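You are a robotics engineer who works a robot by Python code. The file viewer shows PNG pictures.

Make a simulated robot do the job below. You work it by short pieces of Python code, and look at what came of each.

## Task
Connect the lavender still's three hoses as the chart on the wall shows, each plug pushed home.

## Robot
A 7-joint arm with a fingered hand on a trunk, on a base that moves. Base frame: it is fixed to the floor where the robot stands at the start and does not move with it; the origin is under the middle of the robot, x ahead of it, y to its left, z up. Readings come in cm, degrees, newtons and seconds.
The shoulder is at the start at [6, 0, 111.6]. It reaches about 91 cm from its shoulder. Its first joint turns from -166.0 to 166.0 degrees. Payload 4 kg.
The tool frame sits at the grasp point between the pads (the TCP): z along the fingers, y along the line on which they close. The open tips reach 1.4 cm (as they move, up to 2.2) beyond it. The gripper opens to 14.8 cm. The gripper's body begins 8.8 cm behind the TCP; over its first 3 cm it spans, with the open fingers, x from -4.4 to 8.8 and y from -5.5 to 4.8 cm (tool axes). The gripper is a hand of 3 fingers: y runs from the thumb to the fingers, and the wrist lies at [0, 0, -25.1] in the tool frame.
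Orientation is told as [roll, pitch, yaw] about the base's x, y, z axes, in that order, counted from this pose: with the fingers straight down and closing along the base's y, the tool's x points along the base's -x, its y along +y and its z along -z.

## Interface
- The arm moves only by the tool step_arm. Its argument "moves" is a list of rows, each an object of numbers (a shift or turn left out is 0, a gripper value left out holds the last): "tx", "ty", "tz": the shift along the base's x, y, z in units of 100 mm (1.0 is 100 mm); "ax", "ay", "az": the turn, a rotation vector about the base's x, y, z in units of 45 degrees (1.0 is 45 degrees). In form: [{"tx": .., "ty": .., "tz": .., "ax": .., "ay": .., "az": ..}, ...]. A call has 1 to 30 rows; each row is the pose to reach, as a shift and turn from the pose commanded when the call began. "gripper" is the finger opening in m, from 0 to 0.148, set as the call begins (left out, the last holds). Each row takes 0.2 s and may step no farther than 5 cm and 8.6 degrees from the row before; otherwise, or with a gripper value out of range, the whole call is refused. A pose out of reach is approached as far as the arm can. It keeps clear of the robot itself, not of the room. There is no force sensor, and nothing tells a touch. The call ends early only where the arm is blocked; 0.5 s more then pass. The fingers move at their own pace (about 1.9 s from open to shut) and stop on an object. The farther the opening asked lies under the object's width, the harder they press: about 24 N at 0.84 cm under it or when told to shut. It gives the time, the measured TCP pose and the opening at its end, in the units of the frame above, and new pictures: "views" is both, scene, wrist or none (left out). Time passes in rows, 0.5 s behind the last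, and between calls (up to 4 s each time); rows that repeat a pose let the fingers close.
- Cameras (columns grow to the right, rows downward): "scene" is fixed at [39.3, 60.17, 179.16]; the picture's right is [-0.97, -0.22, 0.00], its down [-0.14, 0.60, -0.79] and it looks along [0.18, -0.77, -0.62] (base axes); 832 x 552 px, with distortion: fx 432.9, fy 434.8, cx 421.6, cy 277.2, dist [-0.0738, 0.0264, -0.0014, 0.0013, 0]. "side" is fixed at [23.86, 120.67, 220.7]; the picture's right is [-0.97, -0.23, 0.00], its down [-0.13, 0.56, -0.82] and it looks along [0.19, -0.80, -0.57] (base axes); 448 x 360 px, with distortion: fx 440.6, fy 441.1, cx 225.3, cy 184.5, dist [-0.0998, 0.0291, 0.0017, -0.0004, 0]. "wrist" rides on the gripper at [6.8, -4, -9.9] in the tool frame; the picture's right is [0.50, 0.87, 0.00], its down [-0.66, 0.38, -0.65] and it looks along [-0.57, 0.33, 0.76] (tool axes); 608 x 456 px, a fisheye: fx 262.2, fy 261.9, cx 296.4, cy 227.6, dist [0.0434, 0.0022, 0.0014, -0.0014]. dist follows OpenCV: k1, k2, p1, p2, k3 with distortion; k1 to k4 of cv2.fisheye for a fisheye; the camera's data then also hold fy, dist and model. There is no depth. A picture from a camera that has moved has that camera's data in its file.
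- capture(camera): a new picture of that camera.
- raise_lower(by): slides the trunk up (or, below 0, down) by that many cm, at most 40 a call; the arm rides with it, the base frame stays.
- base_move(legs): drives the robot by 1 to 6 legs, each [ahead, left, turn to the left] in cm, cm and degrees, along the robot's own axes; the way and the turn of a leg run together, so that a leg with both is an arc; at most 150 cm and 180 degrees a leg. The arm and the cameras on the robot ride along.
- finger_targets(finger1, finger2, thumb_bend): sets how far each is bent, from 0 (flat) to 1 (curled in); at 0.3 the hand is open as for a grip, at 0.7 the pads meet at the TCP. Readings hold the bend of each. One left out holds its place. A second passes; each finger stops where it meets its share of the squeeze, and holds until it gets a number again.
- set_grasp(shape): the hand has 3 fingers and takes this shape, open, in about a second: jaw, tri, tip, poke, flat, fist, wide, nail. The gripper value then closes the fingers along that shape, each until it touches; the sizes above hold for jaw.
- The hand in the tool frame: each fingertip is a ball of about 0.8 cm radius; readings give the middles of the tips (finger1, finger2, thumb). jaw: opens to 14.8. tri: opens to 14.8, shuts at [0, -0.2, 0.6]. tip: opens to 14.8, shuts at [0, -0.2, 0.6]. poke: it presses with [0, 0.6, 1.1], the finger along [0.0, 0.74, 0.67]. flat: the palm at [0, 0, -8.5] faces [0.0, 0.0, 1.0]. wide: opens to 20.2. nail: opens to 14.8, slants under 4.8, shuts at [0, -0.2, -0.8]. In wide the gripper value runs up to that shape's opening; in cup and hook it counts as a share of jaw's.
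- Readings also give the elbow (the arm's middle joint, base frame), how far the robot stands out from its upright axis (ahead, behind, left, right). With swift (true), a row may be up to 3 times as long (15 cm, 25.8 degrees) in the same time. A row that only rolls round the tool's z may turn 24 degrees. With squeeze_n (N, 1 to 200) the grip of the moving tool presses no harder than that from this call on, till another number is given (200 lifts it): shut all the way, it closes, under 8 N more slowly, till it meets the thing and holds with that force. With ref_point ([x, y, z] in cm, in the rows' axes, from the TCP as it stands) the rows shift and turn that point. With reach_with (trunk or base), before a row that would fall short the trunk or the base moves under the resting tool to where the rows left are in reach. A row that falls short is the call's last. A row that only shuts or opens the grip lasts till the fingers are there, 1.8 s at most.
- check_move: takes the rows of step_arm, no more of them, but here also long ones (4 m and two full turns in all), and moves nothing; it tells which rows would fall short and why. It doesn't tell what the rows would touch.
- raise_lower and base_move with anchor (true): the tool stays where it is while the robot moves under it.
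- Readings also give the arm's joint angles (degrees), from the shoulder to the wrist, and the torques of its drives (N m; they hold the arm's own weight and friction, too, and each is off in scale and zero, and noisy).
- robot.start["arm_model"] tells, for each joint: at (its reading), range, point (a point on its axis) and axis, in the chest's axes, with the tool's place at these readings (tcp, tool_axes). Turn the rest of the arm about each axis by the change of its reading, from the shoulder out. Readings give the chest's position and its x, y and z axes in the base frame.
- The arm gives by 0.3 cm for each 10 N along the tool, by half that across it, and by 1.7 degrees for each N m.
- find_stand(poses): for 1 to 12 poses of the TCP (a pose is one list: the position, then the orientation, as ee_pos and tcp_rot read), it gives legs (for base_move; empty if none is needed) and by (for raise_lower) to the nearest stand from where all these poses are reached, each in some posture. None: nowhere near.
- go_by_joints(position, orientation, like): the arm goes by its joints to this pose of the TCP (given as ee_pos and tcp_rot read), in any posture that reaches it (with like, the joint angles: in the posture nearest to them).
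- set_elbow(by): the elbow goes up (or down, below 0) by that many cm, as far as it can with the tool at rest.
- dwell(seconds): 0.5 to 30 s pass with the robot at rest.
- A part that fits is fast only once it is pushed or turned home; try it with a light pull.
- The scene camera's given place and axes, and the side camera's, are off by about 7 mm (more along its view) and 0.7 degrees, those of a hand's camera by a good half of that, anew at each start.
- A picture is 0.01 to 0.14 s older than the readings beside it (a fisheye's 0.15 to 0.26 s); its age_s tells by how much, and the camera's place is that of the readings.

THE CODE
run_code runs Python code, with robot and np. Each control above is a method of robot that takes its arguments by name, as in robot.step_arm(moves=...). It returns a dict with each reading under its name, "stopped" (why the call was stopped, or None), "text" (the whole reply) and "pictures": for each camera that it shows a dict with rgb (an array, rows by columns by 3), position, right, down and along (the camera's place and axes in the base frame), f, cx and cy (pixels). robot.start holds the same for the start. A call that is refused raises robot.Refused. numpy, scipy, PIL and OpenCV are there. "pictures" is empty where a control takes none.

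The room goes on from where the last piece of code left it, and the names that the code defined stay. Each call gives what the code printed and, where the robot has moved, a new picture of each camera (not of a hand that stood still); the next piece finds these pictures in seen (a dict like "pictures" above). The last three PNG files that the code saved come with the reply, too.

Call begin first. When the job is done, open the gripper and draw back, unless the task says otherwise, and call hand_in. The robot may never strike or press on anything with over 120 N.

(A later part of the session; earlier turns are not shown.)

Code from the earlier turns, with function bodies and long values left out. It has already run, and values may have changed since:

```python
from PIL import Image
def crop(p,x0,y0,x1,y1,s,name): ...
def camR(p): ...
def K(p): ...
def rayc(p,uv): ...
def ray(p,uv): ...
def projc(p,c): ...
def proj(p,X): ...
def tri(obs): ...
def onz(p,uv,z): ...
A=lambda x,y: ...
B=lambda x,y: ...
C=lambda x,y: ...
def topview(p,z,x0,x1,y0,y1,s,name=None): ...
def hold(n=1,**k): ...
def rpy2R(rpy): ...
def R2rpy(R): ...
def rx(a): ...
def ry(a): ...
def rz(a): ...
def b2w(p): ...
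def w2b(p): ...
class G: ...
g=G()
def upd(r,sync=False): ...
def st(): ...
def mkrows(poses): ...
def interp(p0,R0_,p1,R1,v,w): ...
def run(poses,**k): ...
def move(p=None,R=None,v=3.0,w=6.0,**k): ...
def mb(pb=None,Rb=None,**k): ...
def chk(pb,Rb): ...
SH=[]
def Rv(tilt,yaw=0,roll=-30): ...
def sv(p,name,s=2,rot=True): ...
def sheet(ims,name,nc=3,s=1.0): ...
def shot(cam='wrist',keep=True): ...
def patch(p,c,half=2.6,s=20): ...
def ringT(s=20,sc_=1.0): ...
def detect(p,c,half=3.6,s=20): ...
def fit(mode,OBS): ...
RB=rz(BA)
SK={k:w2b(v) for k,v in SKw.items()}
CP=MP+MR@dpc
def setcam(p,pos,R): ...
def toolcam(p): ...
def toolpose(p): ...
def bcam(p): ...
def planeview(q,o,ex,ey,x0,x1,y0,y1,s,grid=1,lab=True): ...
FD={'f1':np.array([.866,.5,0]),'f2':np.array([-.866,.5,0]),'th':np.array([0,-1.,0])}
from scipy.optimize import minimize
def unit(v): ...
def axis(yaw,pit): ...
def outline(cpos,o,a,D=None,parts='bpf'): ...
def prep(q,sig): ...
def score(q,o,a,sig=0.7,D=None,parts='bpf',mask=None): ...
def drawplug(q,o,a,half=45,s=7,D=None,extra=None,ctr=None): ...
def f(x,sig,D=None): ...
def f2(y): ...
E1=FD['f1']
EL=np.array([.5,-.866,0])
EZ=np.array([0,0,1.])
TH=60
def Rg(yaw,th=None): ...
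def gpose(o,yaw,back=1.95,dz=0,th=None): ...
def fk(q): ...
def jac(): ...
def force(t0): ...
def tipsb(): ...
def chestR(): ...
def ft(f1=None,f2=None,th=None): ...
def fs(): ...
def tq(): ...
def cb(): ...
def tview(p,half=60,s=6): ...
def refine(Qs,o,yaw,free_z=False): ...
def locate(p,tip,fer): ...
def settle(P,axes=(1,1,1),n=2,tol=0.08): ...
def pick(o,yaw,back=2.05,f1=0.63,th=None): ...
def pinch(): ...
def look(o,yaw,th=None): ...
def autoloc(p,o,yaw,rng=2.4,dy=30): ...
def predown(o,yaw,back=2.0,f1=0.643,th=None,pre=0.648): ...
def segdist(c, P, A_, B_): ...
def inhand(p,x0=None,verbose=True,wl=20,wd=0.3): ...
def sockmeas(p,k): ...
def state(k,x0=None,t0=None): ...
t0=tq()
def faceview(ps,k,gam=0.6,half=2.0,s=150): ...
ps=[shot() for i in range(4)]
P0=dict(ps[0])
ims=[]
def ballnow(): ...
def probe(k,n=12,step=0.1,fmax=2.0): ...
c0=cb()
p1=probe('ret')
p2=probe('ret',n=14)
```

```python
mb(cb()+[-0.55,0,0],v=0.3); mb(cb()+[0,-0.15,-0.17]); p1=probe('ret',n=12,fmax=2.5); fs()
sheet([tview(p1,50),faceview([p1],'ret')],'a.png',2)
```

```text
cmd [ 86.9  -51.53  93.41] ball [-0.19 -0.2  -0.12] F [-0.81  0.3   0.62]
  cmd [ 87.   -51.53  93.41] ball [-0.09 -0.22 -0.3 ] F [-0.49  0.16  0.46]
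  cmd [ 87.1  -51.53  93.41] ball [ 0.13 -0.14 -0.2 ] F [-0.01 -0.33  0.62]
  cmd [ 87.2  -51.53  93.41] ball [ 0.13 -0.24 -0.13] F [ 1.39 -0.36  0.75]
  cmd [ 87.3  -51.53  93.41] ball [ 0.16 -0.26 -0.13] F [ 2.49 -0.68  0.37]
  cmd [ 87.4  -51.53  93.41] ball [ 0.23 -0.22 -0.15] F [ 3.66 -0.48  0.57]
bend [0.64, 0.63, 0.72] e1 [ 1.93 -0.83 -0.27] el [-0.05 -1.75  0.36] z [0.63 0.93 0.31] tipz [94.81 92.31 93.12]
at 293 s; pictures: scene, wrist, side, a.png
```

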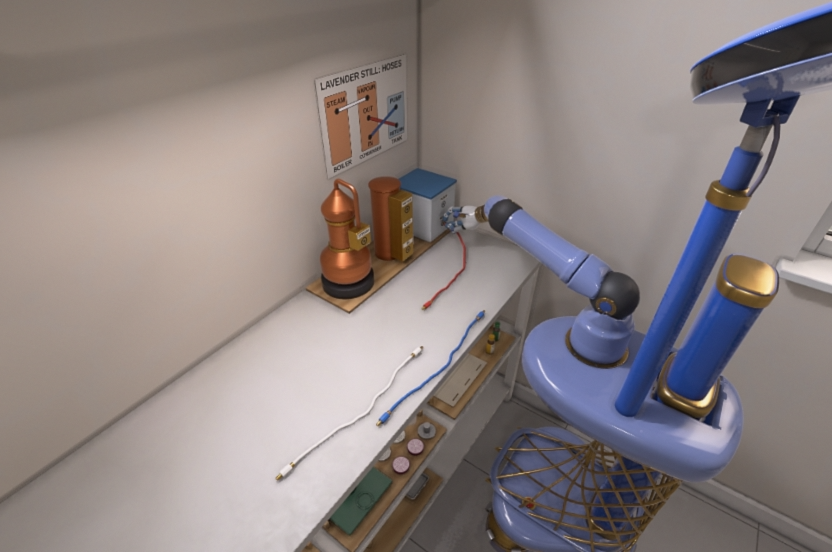

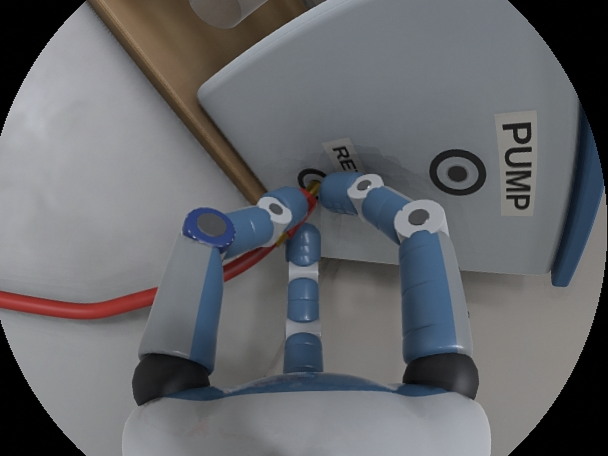

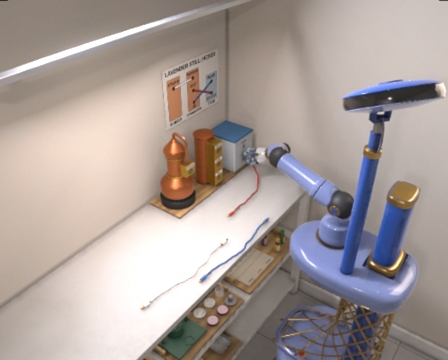

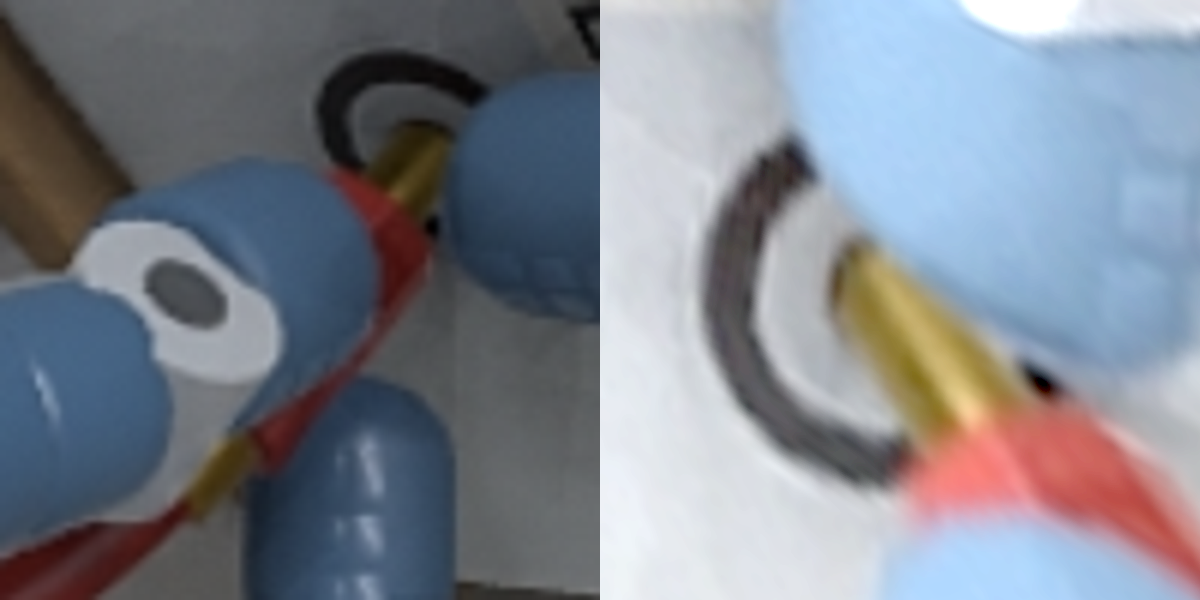

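```python
mb(cb()+[-0.5,0.05,0.05],v=0.3); mb(cb()+[0.1,0,0]); t0=tq(); ims=[]
for i in range(12):
    mb(cb()+[0.15,0,0]); F=force(t0); p=shot(); T=np.array(p['tips']); sp=np.linalg.norm(T[1]-T[2])
    print('cmd',cb(),'meas',w2b(g.p),'F',F,'sp %.2f'%sp,'e1',T[1:]@E1,'el',T[1:]@EL,'z',T[1:,2])
    if i>=2: ims.append(tview(p,45,5))
    if F[0]>11 or sp<2.0: break
sheet(ims,'a.png',4)
```

```text
cmd [ 87.15 -51.48  93.46] meas [ 86.97 -51.45  93.56] F [0.1  0.88 0.69] sp 2.27 e1 [-0.83 -0.27] el [-1.75  0.36] z [0.93 0.31]
cmd [ 87.3  -51.48  93.46] meas [ 87.04 -51.36  93.54] F [1.2  0.79 0.48] sp 2.27 e1 [-0.83 -0.27] el [-1.75  0.36] z [0.93 0.31]
cmd [ 87.45 -51.48  93.46] meas [ 87.26 -51.5   93.6 ] F [ 5.49 -0.8  -1.07] sp 2.28 e1 [-0.83 -0.23] el [-1.75  0.41] z [0.93 0.5 ]
cmd [ 87.6  -51.48  93.46] meas [ 87.33 -51.44  93.57] F [ 5.31 -0.98 -0.99] sp 2.28 e1 [-0.84 -0.33] el [-1.75  0.45] z [0.82 0.53]
cmd [ 87.75 -51.48  93.46] meas [ 87.44 -51.58  93.54] F [ 5.48 -0.52 -1.06] sp 2.28 e1 [-0.84 -0.33] el [-1.75  0.45] z [0.82 0.53]
cmd [ 87.9  -51.48  93.46] meas [ 87.61 -51.46  93.56] F [ 7.23 -1.02 -2.15] sp 2.28 e1 [-0.84 -0.33] el [-1.75  0.45] z [0.82 0.53]
cmd [ 88.05 -51.48  93.46] meas [ 87.77 -51.43  93.54] F [ 5.13 -0.01 -1.12] sp 2.28 e1 [-0.84 -0.33] el [-1.75  0.45] z [0.82 0.53]
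cmd [ 88.2  -51.48  93.46] meas [ 87.98 -51.42  93.63] F [ 5.31  0.46 -2.04] sp 2.32 e1 [-0.84 -0.21] el [-1.75  0.47] z [0.82 0.58]
cmd [ 88.35 -51.48  93.46] meas [ 87.91 -51.49  93.51] F [ 6.73 -0.62 -2.73] sp 2.32 e1 [-0.84 -0.21] el [-1.75  0.47] z [0.82 0.58]
cmd [ 88.5  -51.48  93.46] meas [ 88.06 -51.47  93.61] F [ 8.52 -1.18 -2.77] sp 2.31 e1 [-0.81 -0.35] el [-1.75  0.48] z [0.85 0.47]
cmd [ 88.65 -51.48  93.46] meas [ 88.07 -51.47  93.59] F [11.85 -1.92 -3.59] sp 2.31 e1 [-0.81 -0.35] el [-1.75  0.48] z [0.85 0.47]
at 300 s; pictures: scene, wrist, side, a.png
```

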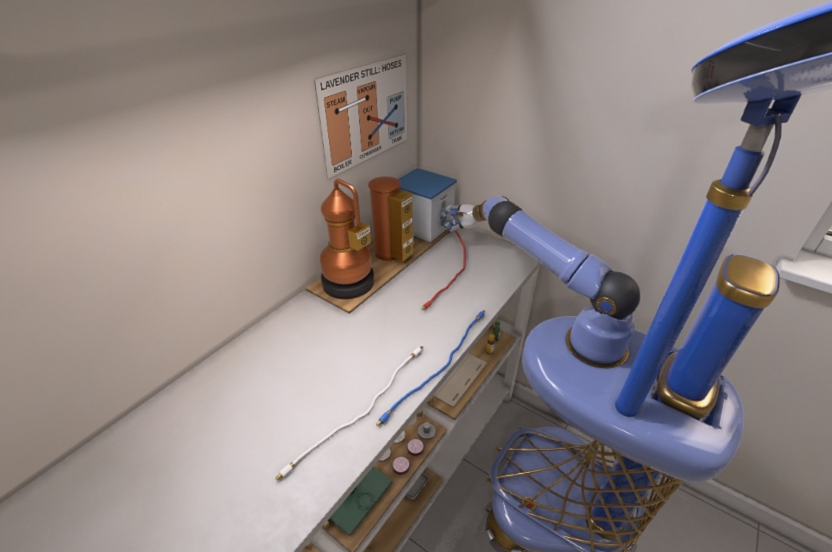

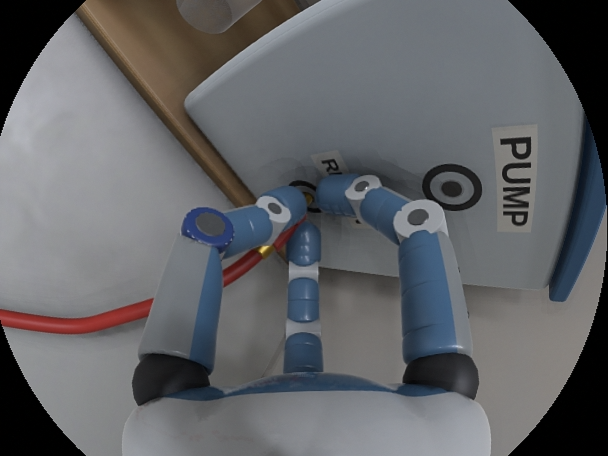

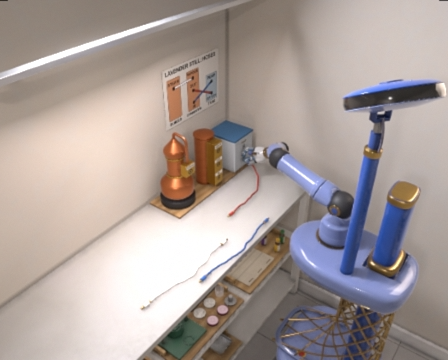

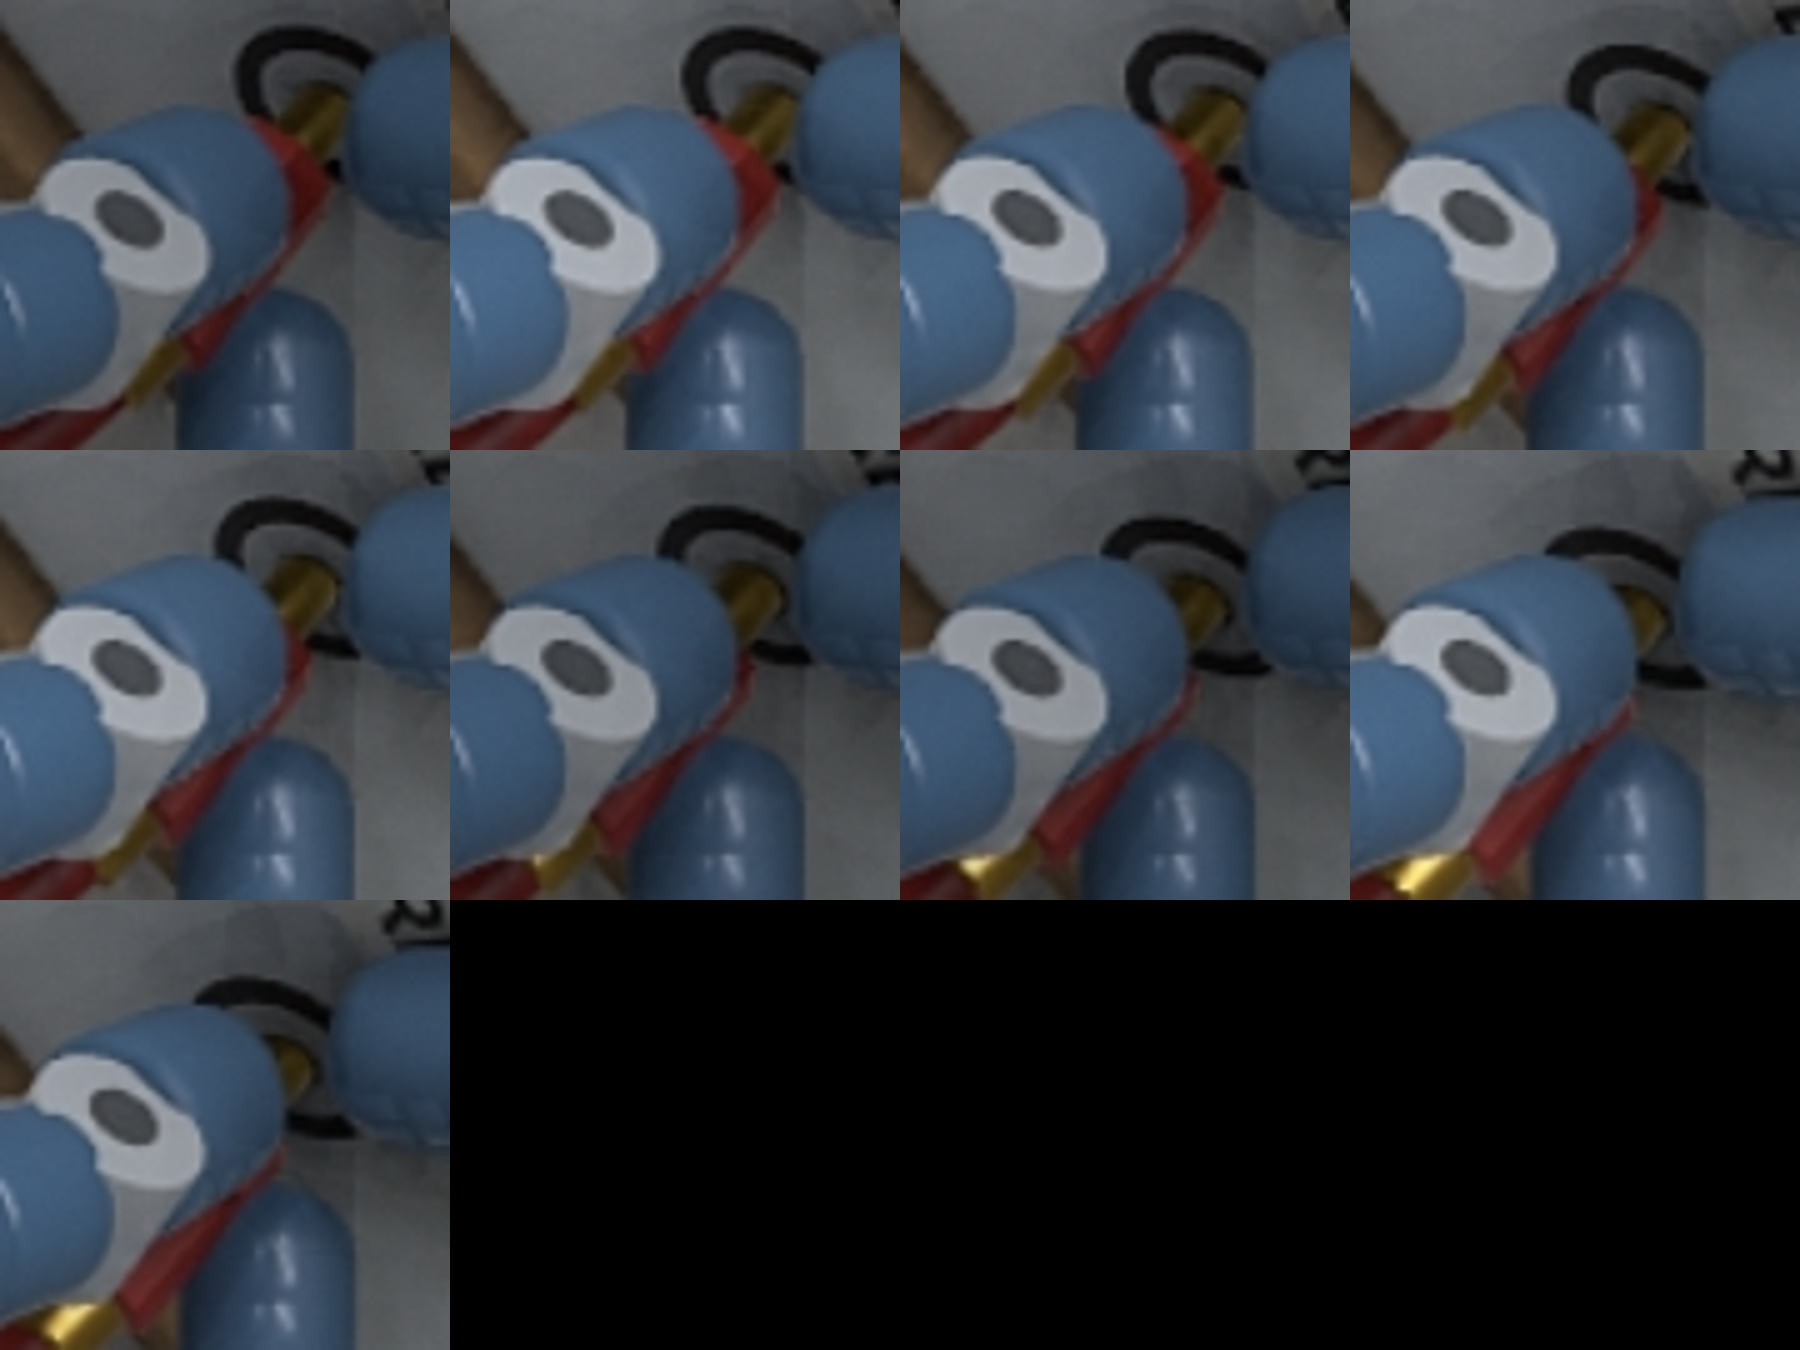

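```python
ims=[]
def rotabout(Rb,pt,**k):
    # turn the tool to Rb about the bench point pt (commanded)
    Rc=RB.T@g.cR; loc=Rc.T@(np.array(pt)-cb()); return mb(np.array(pt)-Rb@loc,Rb,**k)
def pinchcmd():
    T=np.array(g.r['fingertips']); return cb()+RB.T@g.cR@((T[1]+T[2])/2)
def rep(t0):
    F=force(t0); p=shot(); T=np.array(p['tips']); sp=np.linalg.norm(T[1]-T[2]); tb=tipsb()
    print('cmd',cb(),'pinch',(tb[1]+tb[2])/2-SK[g.k],'f1u %.2f'%(tb[0,0]-SK[g.k][0]),'F',F,'sp %.2f'%sp,'e1',T[1:]@E1,'el',T[1:]@EL,'z',T[1:,2]); return tview(p,45,5),F,sp
g.k='ret'
mb(cb()+[-0.4,0,0]); ims.append(rep(t0)[0])
rotabout(Rg(0,68),pinchcmd(),w=2.5); ims.append(rep(t0)[0])
mb(cb()+[0,0,0.25]); ims.append(rep(t0)[0])
mb(cb()+[0,0,0.25]); ims.append(rep(t0)[0])
sheet(ims,'a.png',4)
```

```text
cmd [ 88.25 -51.48  93.46] pinch [-1.82 -0.04  0.14] f1u -0.72 F [ 1.99  1.17 -0.78] sp 2.33 e1 [-0.72 -0.24] el [-1.83  0.44] z [0.82 0.52]
cmd [ 88.12 -51.48  93.4 ] pinch [-1.98 -0.03 -0.09] f1u -1.10 F [ 2.76  1.34 -1.19] sp 2.27 e1 [-0.8  -0.29] el [-1.67  0.51] z [0.83 0.43]
cmd [ 88.12 -51.48  93.65] pinch [-1.83 -0.04  0.35] f1u -0.99 F [ 1.5   2.35 -0.08] sp 2.12 e1 [-0.8  -0.22] el [-1.61  0.4 ] z [0.82 0.49]
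cmd [ 88.12 -51.48  93.9 ] pinch [-1.84  0.28  0.71] f1u -0.93 F [ 0.91 -0.28 -1.06] sp 1.49 e1 [-0.44 -0.3 ] el [-1.07  0.39] z [0.62 0.42]
at 303 s; pictures: scene, wrist, side, a.png
```

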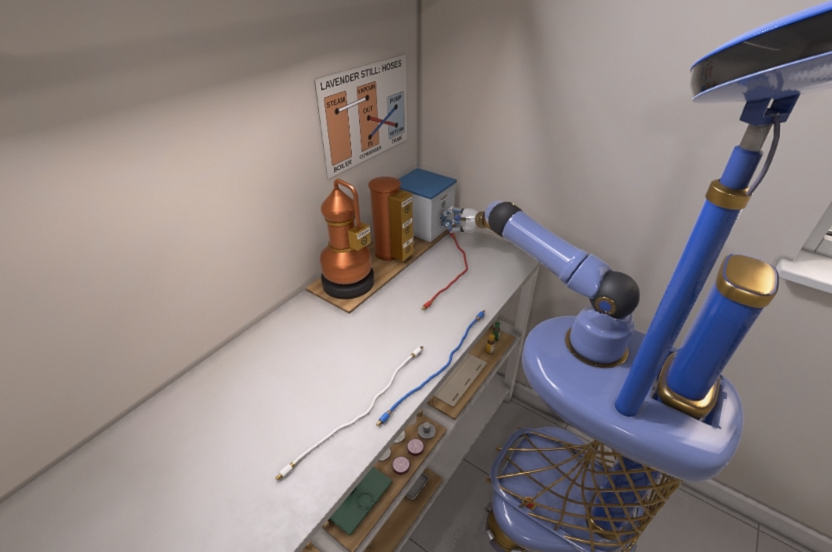

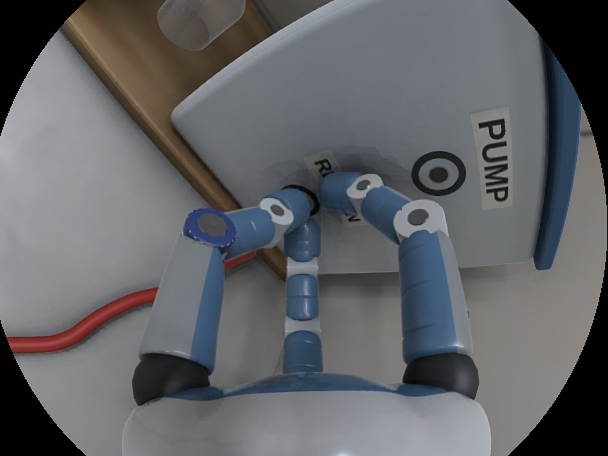

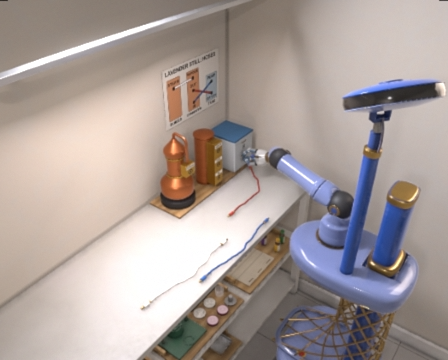

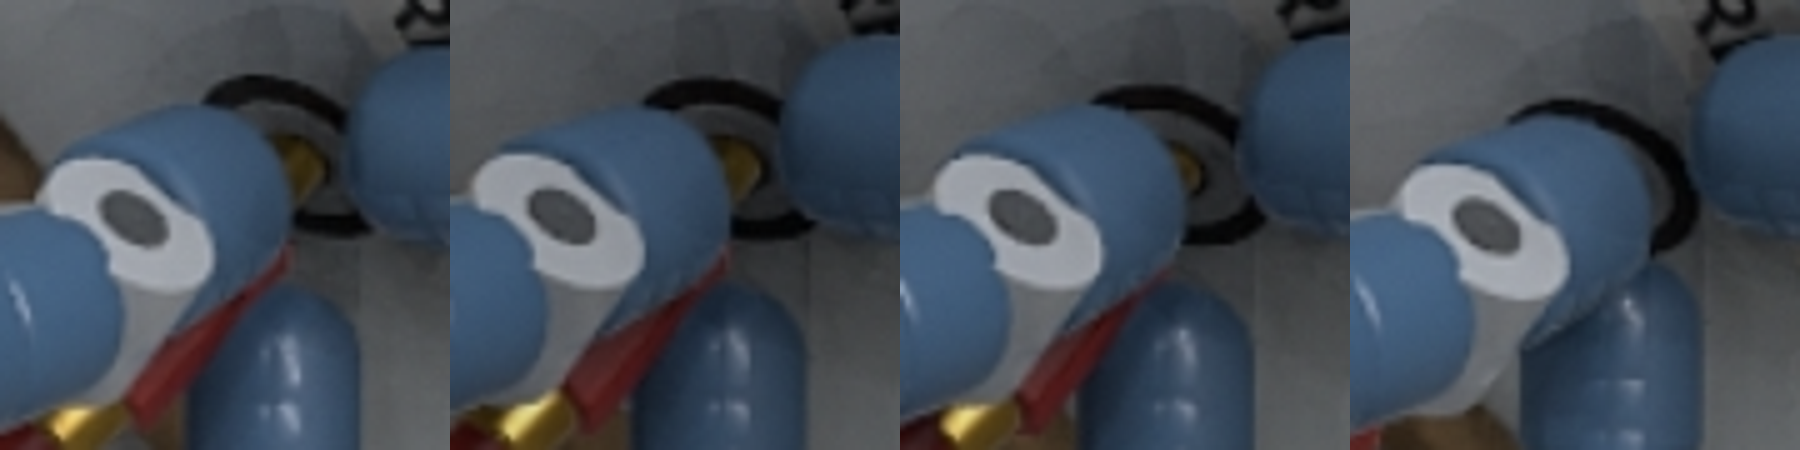

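```python
mb(cb()+[-3,0,1.5],v=1.5); mb([76,-54,96],Rg(0,55),gripper=0.034); upd(hold(2)); p=shot(); sv(p,'a.png'); st()
```

```text
t 305.8 bench [ 75.72 -54.11  95.99] rpy [35.7, 45.4, -157.8] q [4.9, 67.7, -62.6, 96.2, -53.6, -74.8, 126.6] w 3.32 stop None
at 306 s; pictures: scene, wrist, side, a.png
```

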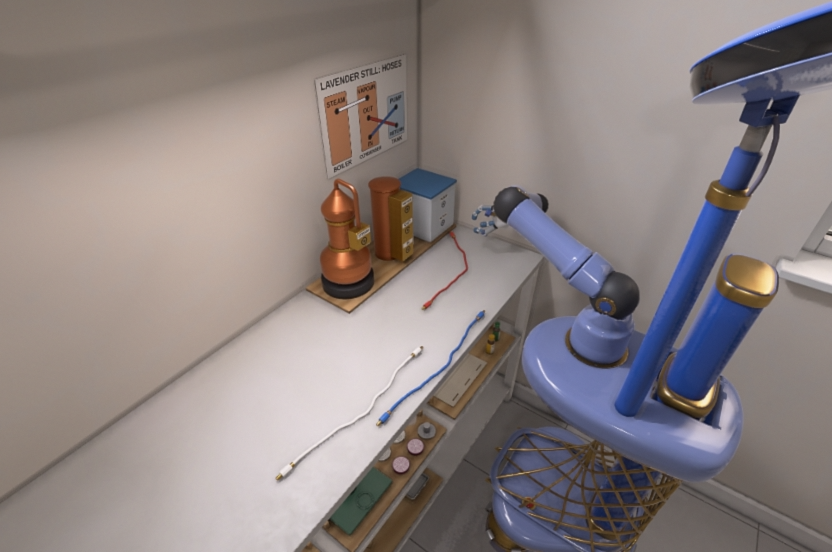

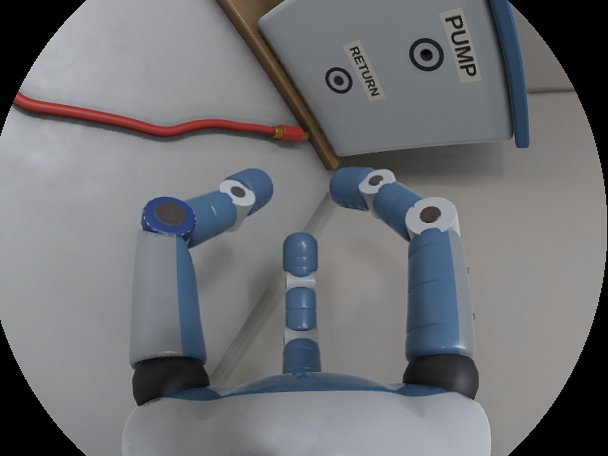

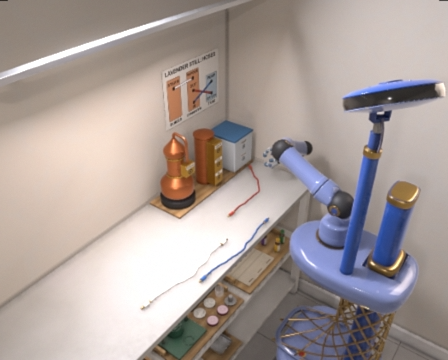

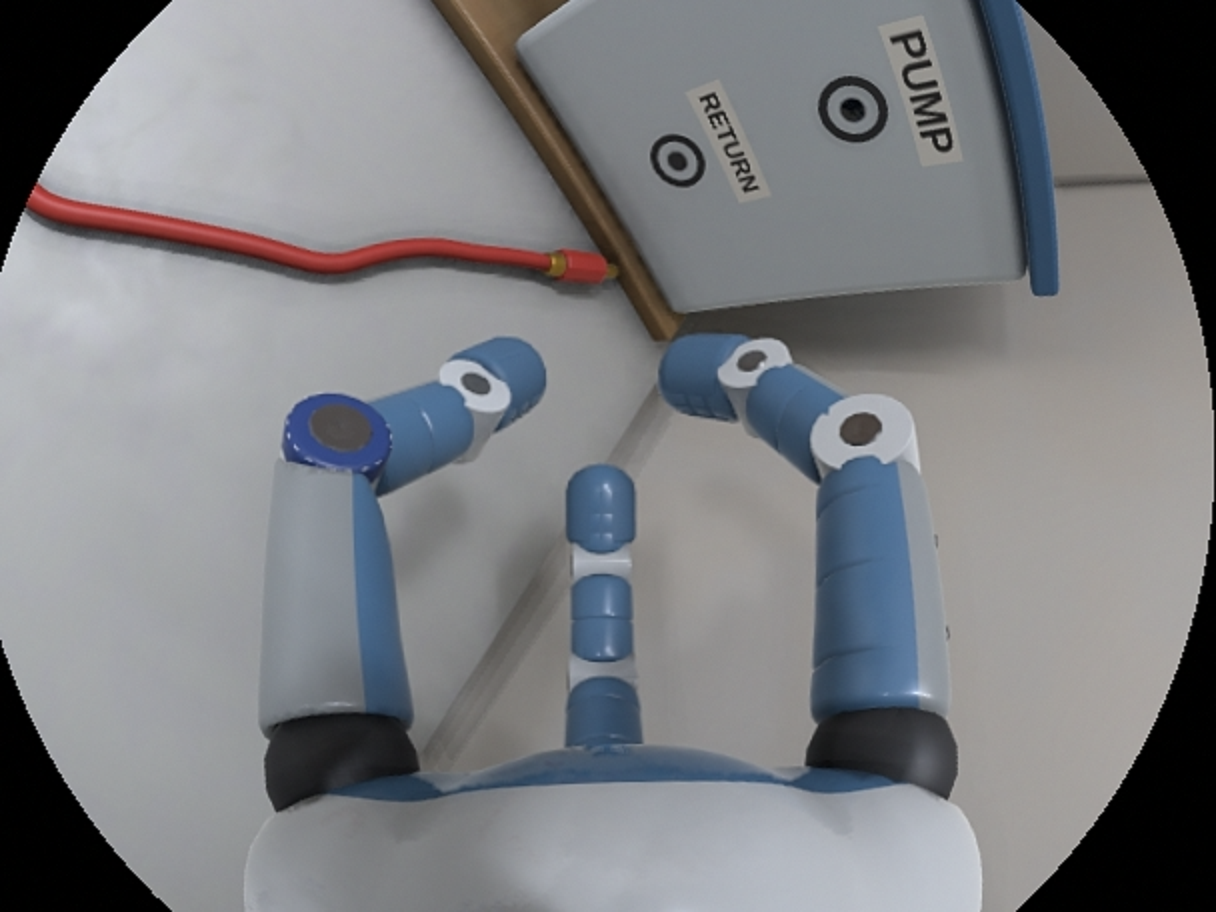

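```python
q=bcam(p)
print('wall/bench line',[onz(q,uv,86.05) for uv in [(325,193),(260,290),(212,371)]],[onz(q,uv,86.05) for uv in [(332,203),(275,290),(225,375)]])
print('board edge',[onz(q,uv,86.05) for uv in [(218,2),(280,100),(327,168)]])
o,yaw=locate(p,(309,135.5),(278,133))
mb([76,-44,104],Rg(0,50))
for ro in (-90,-30,30,90):
    mb(None,Rv(50,0,ro),w=8); st()
E1=np.array([0,-1.,0]); EL=np.array([-1.,0,0]); PC=-0.84*E1+0.58*EZ
IT,IL,IR=2,1,0   # top, left, right tips
ROLL=90
def Rg(yaw,th=None): return Rv(TH if th is None else th,yaw,ROLL)
def fs():
    T=np.array(g.r['fingertips'])[[IT,IL,IR]]; print('bend',g.r['bend'],'e1',T@E1,'el',T@EL,'z',T[:,2],'tipz',tipsb()[[IT,IL,IR],2],'sp %.2f'%np.linalg.norm(T[1]-T[2]))
def f3(top=None,side=None): return ft(side,side,top)
f3(0.64,0.62); fs(); print(w2b(g.r['elbow']))
```

```text
wall/bench line [array([ 87.47, -63.07,  86.05]), array([ 73.98, -62.71,  86.05]), array([ 65.18, -63.12,  86.05])] [array([ 87.59, -64.85,  86.05]), array([ 74.98, -64.34,  86.05]), array([ 65.34, -64.72,  86.05])]
board edge [array([ 89.76, -39.9 ,  86.05]), array([ 89.19, -51.53,  86.05]), array([ 89.89, -61.27,  86.05])]
len 4.409446774182915
plug [ 87.95 -55.21] -39.7239158103599 score 15.503881286243317
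t 309.2 bench [ 75.95 -43.92 104.06] rpy [50.0, 0.0, -112.7] q [-17.9, 63.5, -80.7, 108.3, -61.4, -76.1, 80.4] w 3.32 stop None
t 311.2 bench [ 75.84 -43.9  104.09] rpy [31.0, -41.3, -64.8] q [-18.9, 74.6, -89.8, 108.4, -54.4, -86.4, 26.8] w 3.32 stop None
t 313.1 bench [ 75.85 -43.77 103.92] rpy [-30.6, -41.2, 19.1] q [-18.2, 86.4, -99.1, 108.3, -46.3, -95.7, -25.1] w 3.32 stop None
t 315.1 bench [ 75.94 -43.87 103.99] rpy [-49.7, 0.1, 67.1] q [-16.4, 93.7, -105.6, 108.0, -40.2, -101.3, -78.6] w 3.32 stop None
bend [0.62, 0.62, 0.64] e1 [ 1.92 -1.06 -1.03] el [-0.03  1.99 -1.94] z [0.62 0.61 0.62] tipz [105.08 102.81 102.82] sp 3.93
[ 53.83 -12.67 111.1 ]
at 316 s; pictures: scene, wrist, side
```

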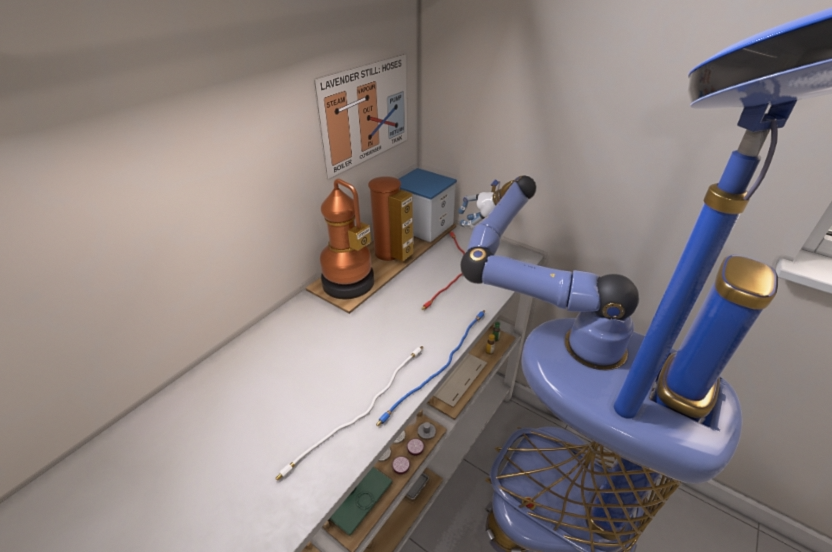

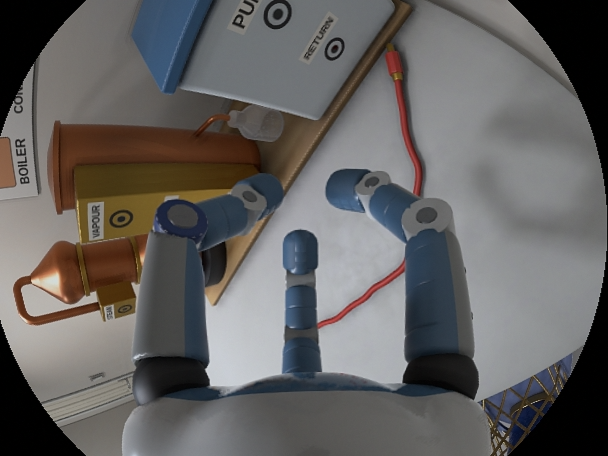

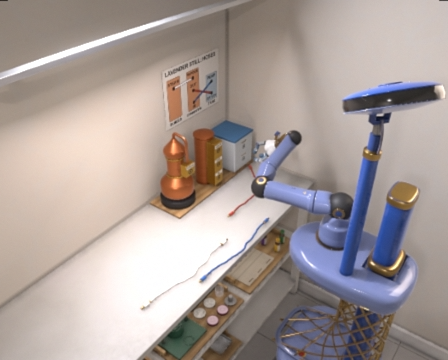

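```python
r=upd(robot.set_elbow(by=18)); st(); print(w2b(g.r['elbow']))
def look(o,yaw,th=None):
    P,R=gpose(o,yaw,back=6.5,dz=4.5,th=th); P=P+axis(yaw+90,0)*3
    if cb()[2]<P[2]-1: mb([cb()[0],cb()[1],P[2]],v=1.5)
    mb(P,R,v=2); upd(hold(2)); return shot()
p=look(o,yaw); st(); print(w2b(g.r['elbow']))
o,yaw=autoloc(p,o,yaw,0.6,10); Image.fromarray(drawplug(bcam(p),o,axis(yaw,0),half=50,s=6)).save('a.png')
```

```text
t 317.5 bench [ 75.86 -43.99 104.04] rpy [-49.9, 0.0, 67.0] q [-17.7, 59.4, -78.9, 108.0, -64.6, -73.0, -100.0] w 2.13 stop None
[ 49.87 -13.29 128.54]
t 320.0 bench [ 84.98 -48.32  92.17] rpy [-59.7, 0.1, 27.3] q [-22.9, 78.4, -65.9, 93.1, -31.8, -23.6, -81.5] w 2.17 stop None
[ 52.64  -9.19 117.64]
plug [ 88.05 -55.18] -39.506916671079885 score 13.84045109486595
at 320 s; pictures: scene, wrist, side, a.png
```

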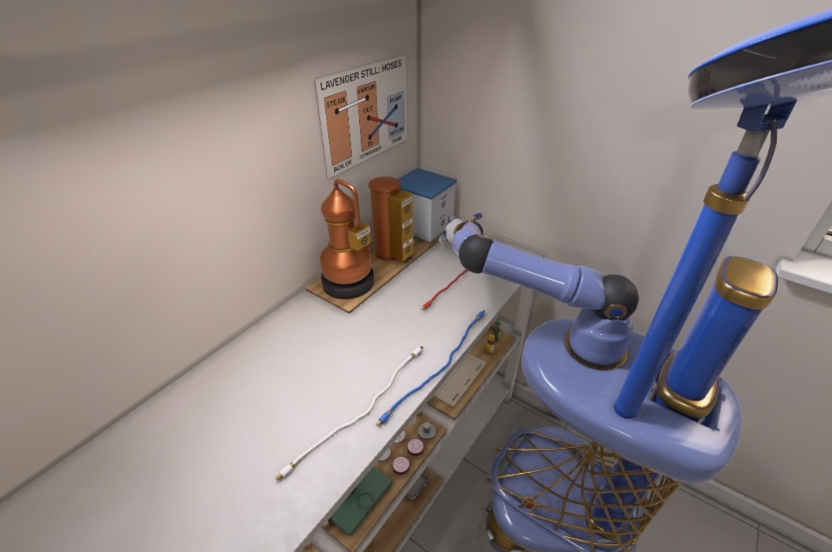

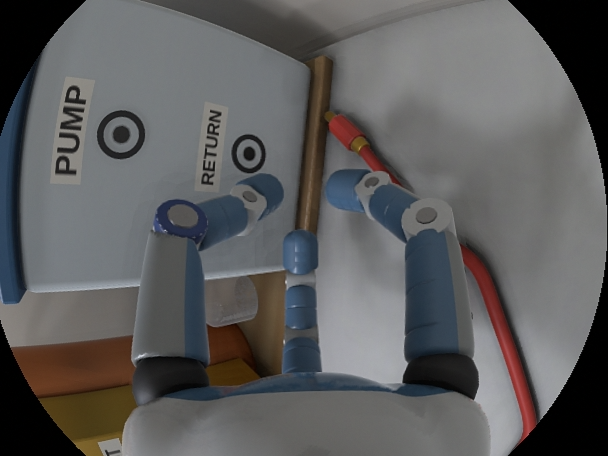

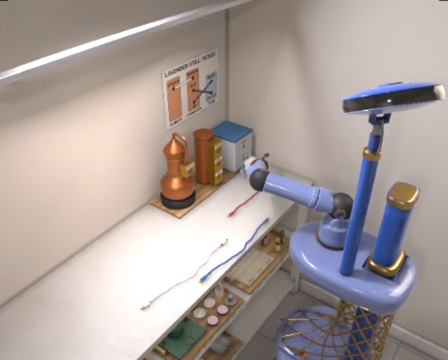

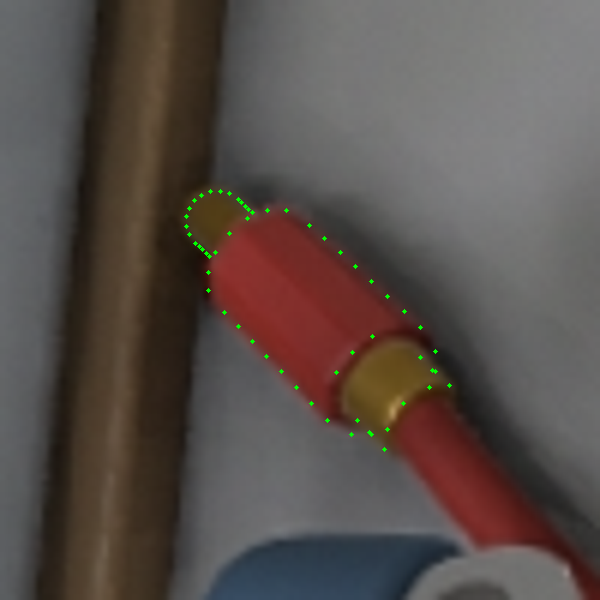

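```python
def predown(o,yaw,back=2.0,top=0.645,th=None,pre=0.65,wide=0.62):
    P,R=gpose(o,yaw,back=back,dz=3,th=th); mb(P,R,v=1.5)
    f3(top,wide)
    P,R=gpose(o,yaw,back=back,dz=1.5,th=th)
    mb(P,R,v=0.8); settle(P,(1,1,0),1)
    mb(cb()+[0,0,-0.7],v=0.35)
    f3(None,pre); mb(cb()+[0,0,-0.1]); t0=tq(); log=[]
    for i in range(14):
        mb(cb()+[0,0,-0.08]); F=force(t0); log.append((cb()[2],tipsb()[[IL,IR],2].mean(),F[2]))
        if F[2]<-1.5: break
    print(np.array(log).T)
    mb(cb()+[0,0,0.35]); mb(cb()+[0,0,-0.15]); print('down',i,cb(),w2b(g.p),force(t0)); g.t0=t0; fs()
    return shot()
upd(hold(1,squeeze_n=200))
pa=predown(o,yaw); ims=[drawplug(bcam(pa),o,axis(yaw,0),half=50,s=6)]
f3(None,0.685); fs(); print(force(g.t0)); ims.append(tview(shot(),50))
upd(hold(5)); fs(); ims.append(tview(shot(),50))
sheet(ims,'a.png',3)
```

```text
[[88.42 88.34 88.26 88.18 88.1  88.02 87.94 87.86 87.78]
 [87.5  87.47 87.33 87.12 87.09 86.78 86.81 86.92 86.81]
 [ 1.08  0.89  0.63  0.31  0.99  1.02  1.23  0.51 -1.79]]
down 8 [ 86.49 -53.75  87.98] [ 86.37 -53.84  87.99] [-0.68  0.56  0.1 ]
bend [0.65, 0.65, 0.64] e1 [ 1.92 -0.94 -0.87] el [-0.03  1.45 -1.6 ] z [0.62 0.54 0.57] tipz [89.33 86.9  86.95] sp 3.05
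bend [0.66, 0.66, 0.64] e1 [ 1.92 -0.72 -0.6 ] el [-0.03  1.26 -1.32] z [0.62 0.77 0.81] tipz [89.32 86.97 87.06] sp 2.58
[-0.59  0.35  0.62]
bend [0.66, 0.65, 0.64] e1 [ 1.92 -0.74 -0.69] el [-0.03  1.38 -1.3 ] z [0.62 0.81 0.77] tipz [89.35 86.95 87.02] sp 2.68
at 335 s; pictures: scene, wrist, side, a.png
```

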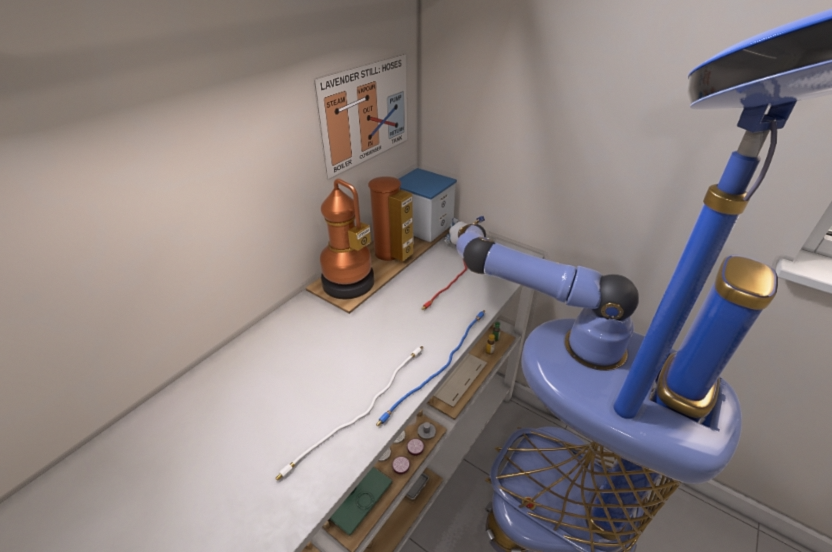

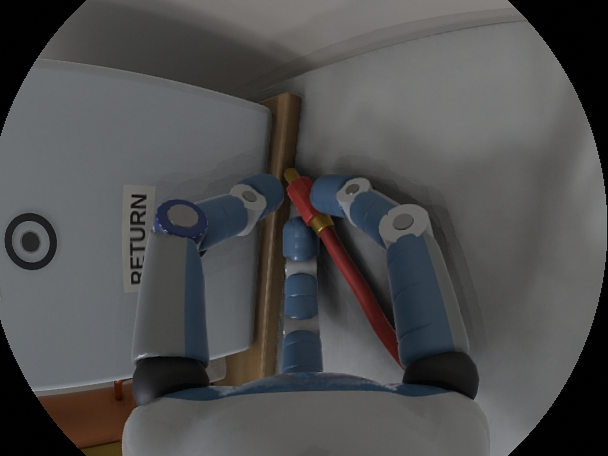

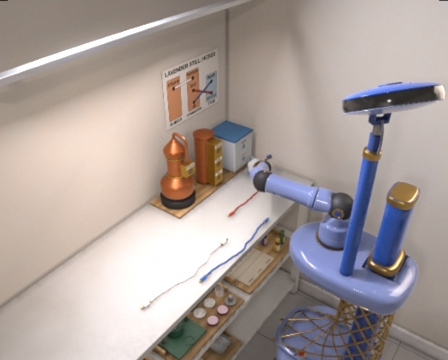

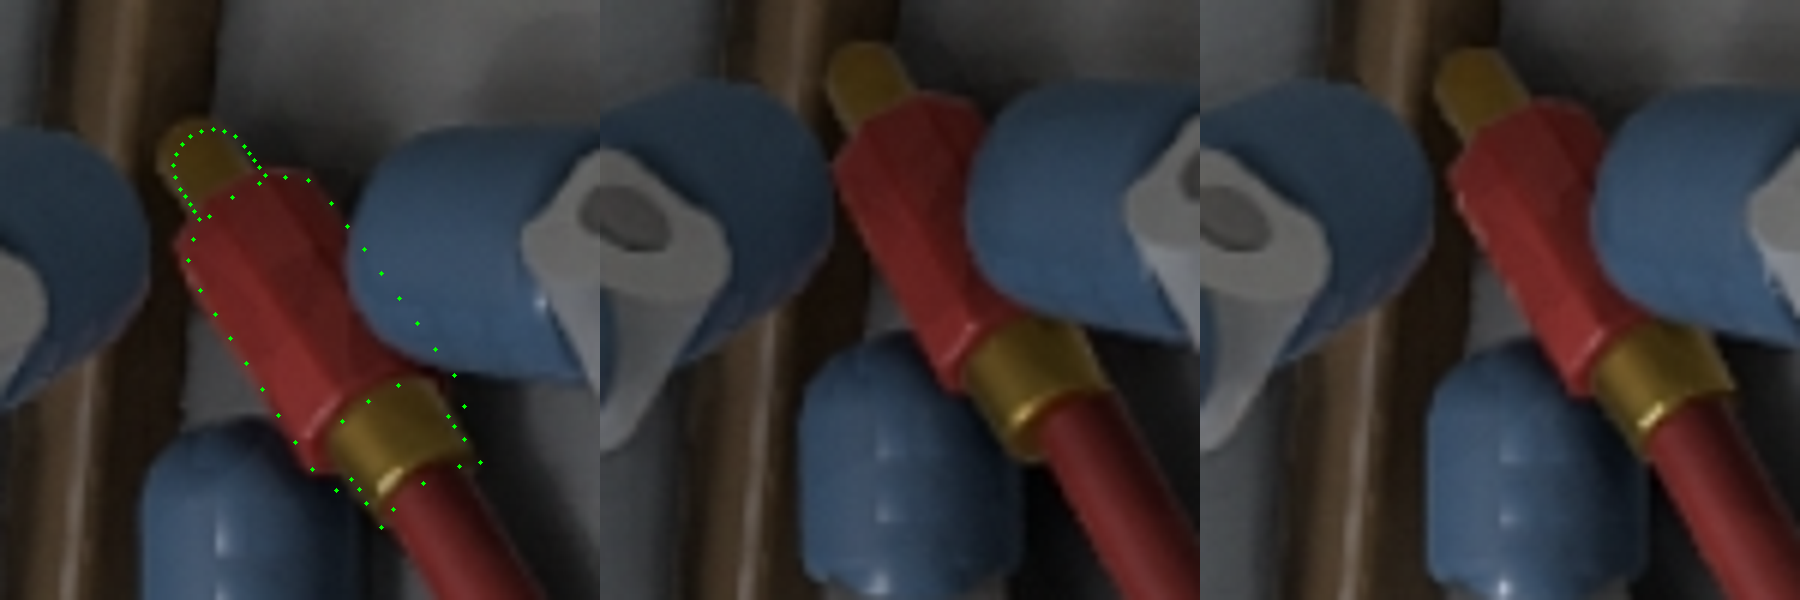

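```python
FDS=[FD['f1'],FD['f2'],FD['th']]
def inhand(p,x0=None,verbose=True,wl=20,wd=0.3,wu=3.0):
    q=toolcam(p); T=np.array(p['tips']); mid=(T[IL]+T[IR])/2; link=unit(T[IL]-T[IR])
    th=np.radians(60); A0=np.cos(th)*E1+np.sin(th)*EZ; UP=np.sin(th)*E1-np.cos(th)*EZ
    Bm=np.stack([A0,EL,UP],1)
    def un(x): return mid+Bm@x[:3], Bm@axis(x[3]*10,x[4]*10)
    def mk(o,a):
        P,_,_=outline(q['position'],o,a)
        return ((segdist(CP,P,T[2],T[2]+FD['th']*1.6-EZ*2.0)>0.95)&(segdist(CP,P,T[0],T[0]+FD['f1']*1.6-EZ*1.5)>0.95))*1.0
    def f(x,sig,m):
        o,a=un(x); s=(mid-o)@a; c=o+a*s-mid
        return -score(q,o,a,sig,mask=lambda P,T_:m)/m.mean()+wl*(c@link)**2+wd*(np.degrees(a@link)/10)**2+wu*(c@UP+0.2)**2
    best=None
    for xs in ([x0] if x0 is not None else [[f_,0,u_,0,p_] for f_ in (1.6,2.0) for u_,p_ in ((-.2,0),(.1,0),(.3,1))]):
        x=np.array(xs,float)
        for sig in (1.5,0.7):
            m=mk(*un(x))
            s=minimize(f,x,args=(sig,m),method='Nelder-Mead',options=dict(initial_simplex=np.vstack([x,x+np.diag([.1,.1,.1,.3,.3])]),xatol=.005,fatol=.005)); x=s.x
        if best is None or s.fun<best[0]: best=(s.fun,x)
    x=best[1]; o,a=un(x); s=(mid-o)@a; g.off=Bm.T@(o+a*s-mid); g.fit=-best[0]
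    if verbose: print('inhand',x[:3],'yaw,pitch',x[3:]*10,'score %.1f'%-best[0],'axis at pinch',g.off,'ball',Bm.T@(o+a*1.03),'top rel sh',Bm.T@(T[IT]-o))
    return o,a,x,q
def state(k,x0=None,t0=None):
    p=shot(); ot,at,x,q=inhand(p,x0,verbose=False); t,R=toolpose(p)
    o=w2b(t+R@ot); a=RB.T@R@at; c=o+a*1.03; T=np.array([w2b(t+R@np.array(u)) for u in p['tips']])
    g.x=x; g.o=o; g.a=a; g.c=c; g.T=T; g.ot=ot; g.at=at
    print('ball',c-SK[k],'sh %.2f'%(o-SK[k])[0],'yaw %.1f pit %.1f'%(np.degrees(np.arctan2(a[1],a[0])),np.degrees(np.arcsin(a[2]))),'pinch',(T[IL]+T[IR])/2-SK[k],'sp %.2f'%np.linalg.norm(T[IL]-T[IR]),'topu %.2f'%(T[IT,0]-SK[k][0]),'fw %.2f'%x[0],'off',g.off[1:],'fit %.0f'%g.fit,'F',force(t0) if t0 is not None else '')
    an=np.linspace(0,2*np.pi,24,endpoint=False)
    ring=np.array([SK[k]+r*np.array([0,np.cos(u),np.sin(u)]) for r in (0.42,1.35) for u in an])
    return drawplug(bcam(p),o,a,half=50,s=6,extra=ring)
p=shot(); ot,at,x,q=inhand(p); ims=[drawplug(q,ot,at,half=50,s=6)]
mb(cb()+[-0.3,0.1,1],v=0.5); mb(cb()+[-2,1,3],v=1); upd(hold(2)); fs()
p=shot(); ot,at,x,q=inhand(p); ims+=[drawplug(q,ot,at,half=50,s=6)]
mb([82,-50,93.6],Rg(0),v=1.2,w=4); st(); upd(hold(2)); fs(); print(w2b(g.r['elbow']))
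p=shot(); ot,at,x,q=inhand(p); ims+=[drawplug(q,ot,at,half=50,s=6)]
print(sockmeas(p,'ret'),sockmeas(p,'pump'))
sheet(ims,'a.png',3)
```

```text
inhand [ 2.24 -0.07 -0.28] yaw,pitch [-1.91  2.07] score 13.1 axis at pinch [ 0.01  0.   -0.37] ball [ 3.6  -0.07 -1.26] top rel sh [-1.07  0.    2.65]
bend [0.65, 0.65, 0.64] e1 [ 1.92 -0.81 -0.8 ] el [-0.03  1.26 -1.22] z [0.62 0.78 0.79] tipz [93.28 90.84 90.85] sp 2.48
inhand [ 2.22 -0.06 -0.37] yaw,pitch [-1.3  -1.58] score 12.8 axis at pinch [-0.01 -0.01 -0.31] ball [ 3.53 -0.06 -1.49] top rel sh [-1.    0.01  2.82]
t 339.7 bench [ 81.92 -49.89  93.63] rpy [-59.9, 0.1, 67.2] q [-5.2, 82.7, -72.8, 92.8, -34.8, -77.9, -103.3] w 1.48 stop None
bend [0.65, 0.65, 0.64] e1 [ 1.92 -0.81 -0.8 ] el [-0.03  1.26 -1.22] z [0.62 0.78 0.79] tipz [94.97 92.53 92.53] sp 2.48
[ 54.   -19.31 115.96]
inhand [ 2.25 -0.02 -0.37] yaw,pitch [-0.07 -0.97] score 13.6 axis at pinch [-0.01 -0.02 -0.34] ball [ 3.55 -0.   -1.48] top rel sh [-1.03 -0.03  2.82]
(np.float32(0.97491753), array([ 90.2 , -52.03,  92.59])) (np.float32(0.9635111), array([ 90.18, -52.04, 100.55]))
at 340 s; pictures: scene, wrist, side, a.png
```

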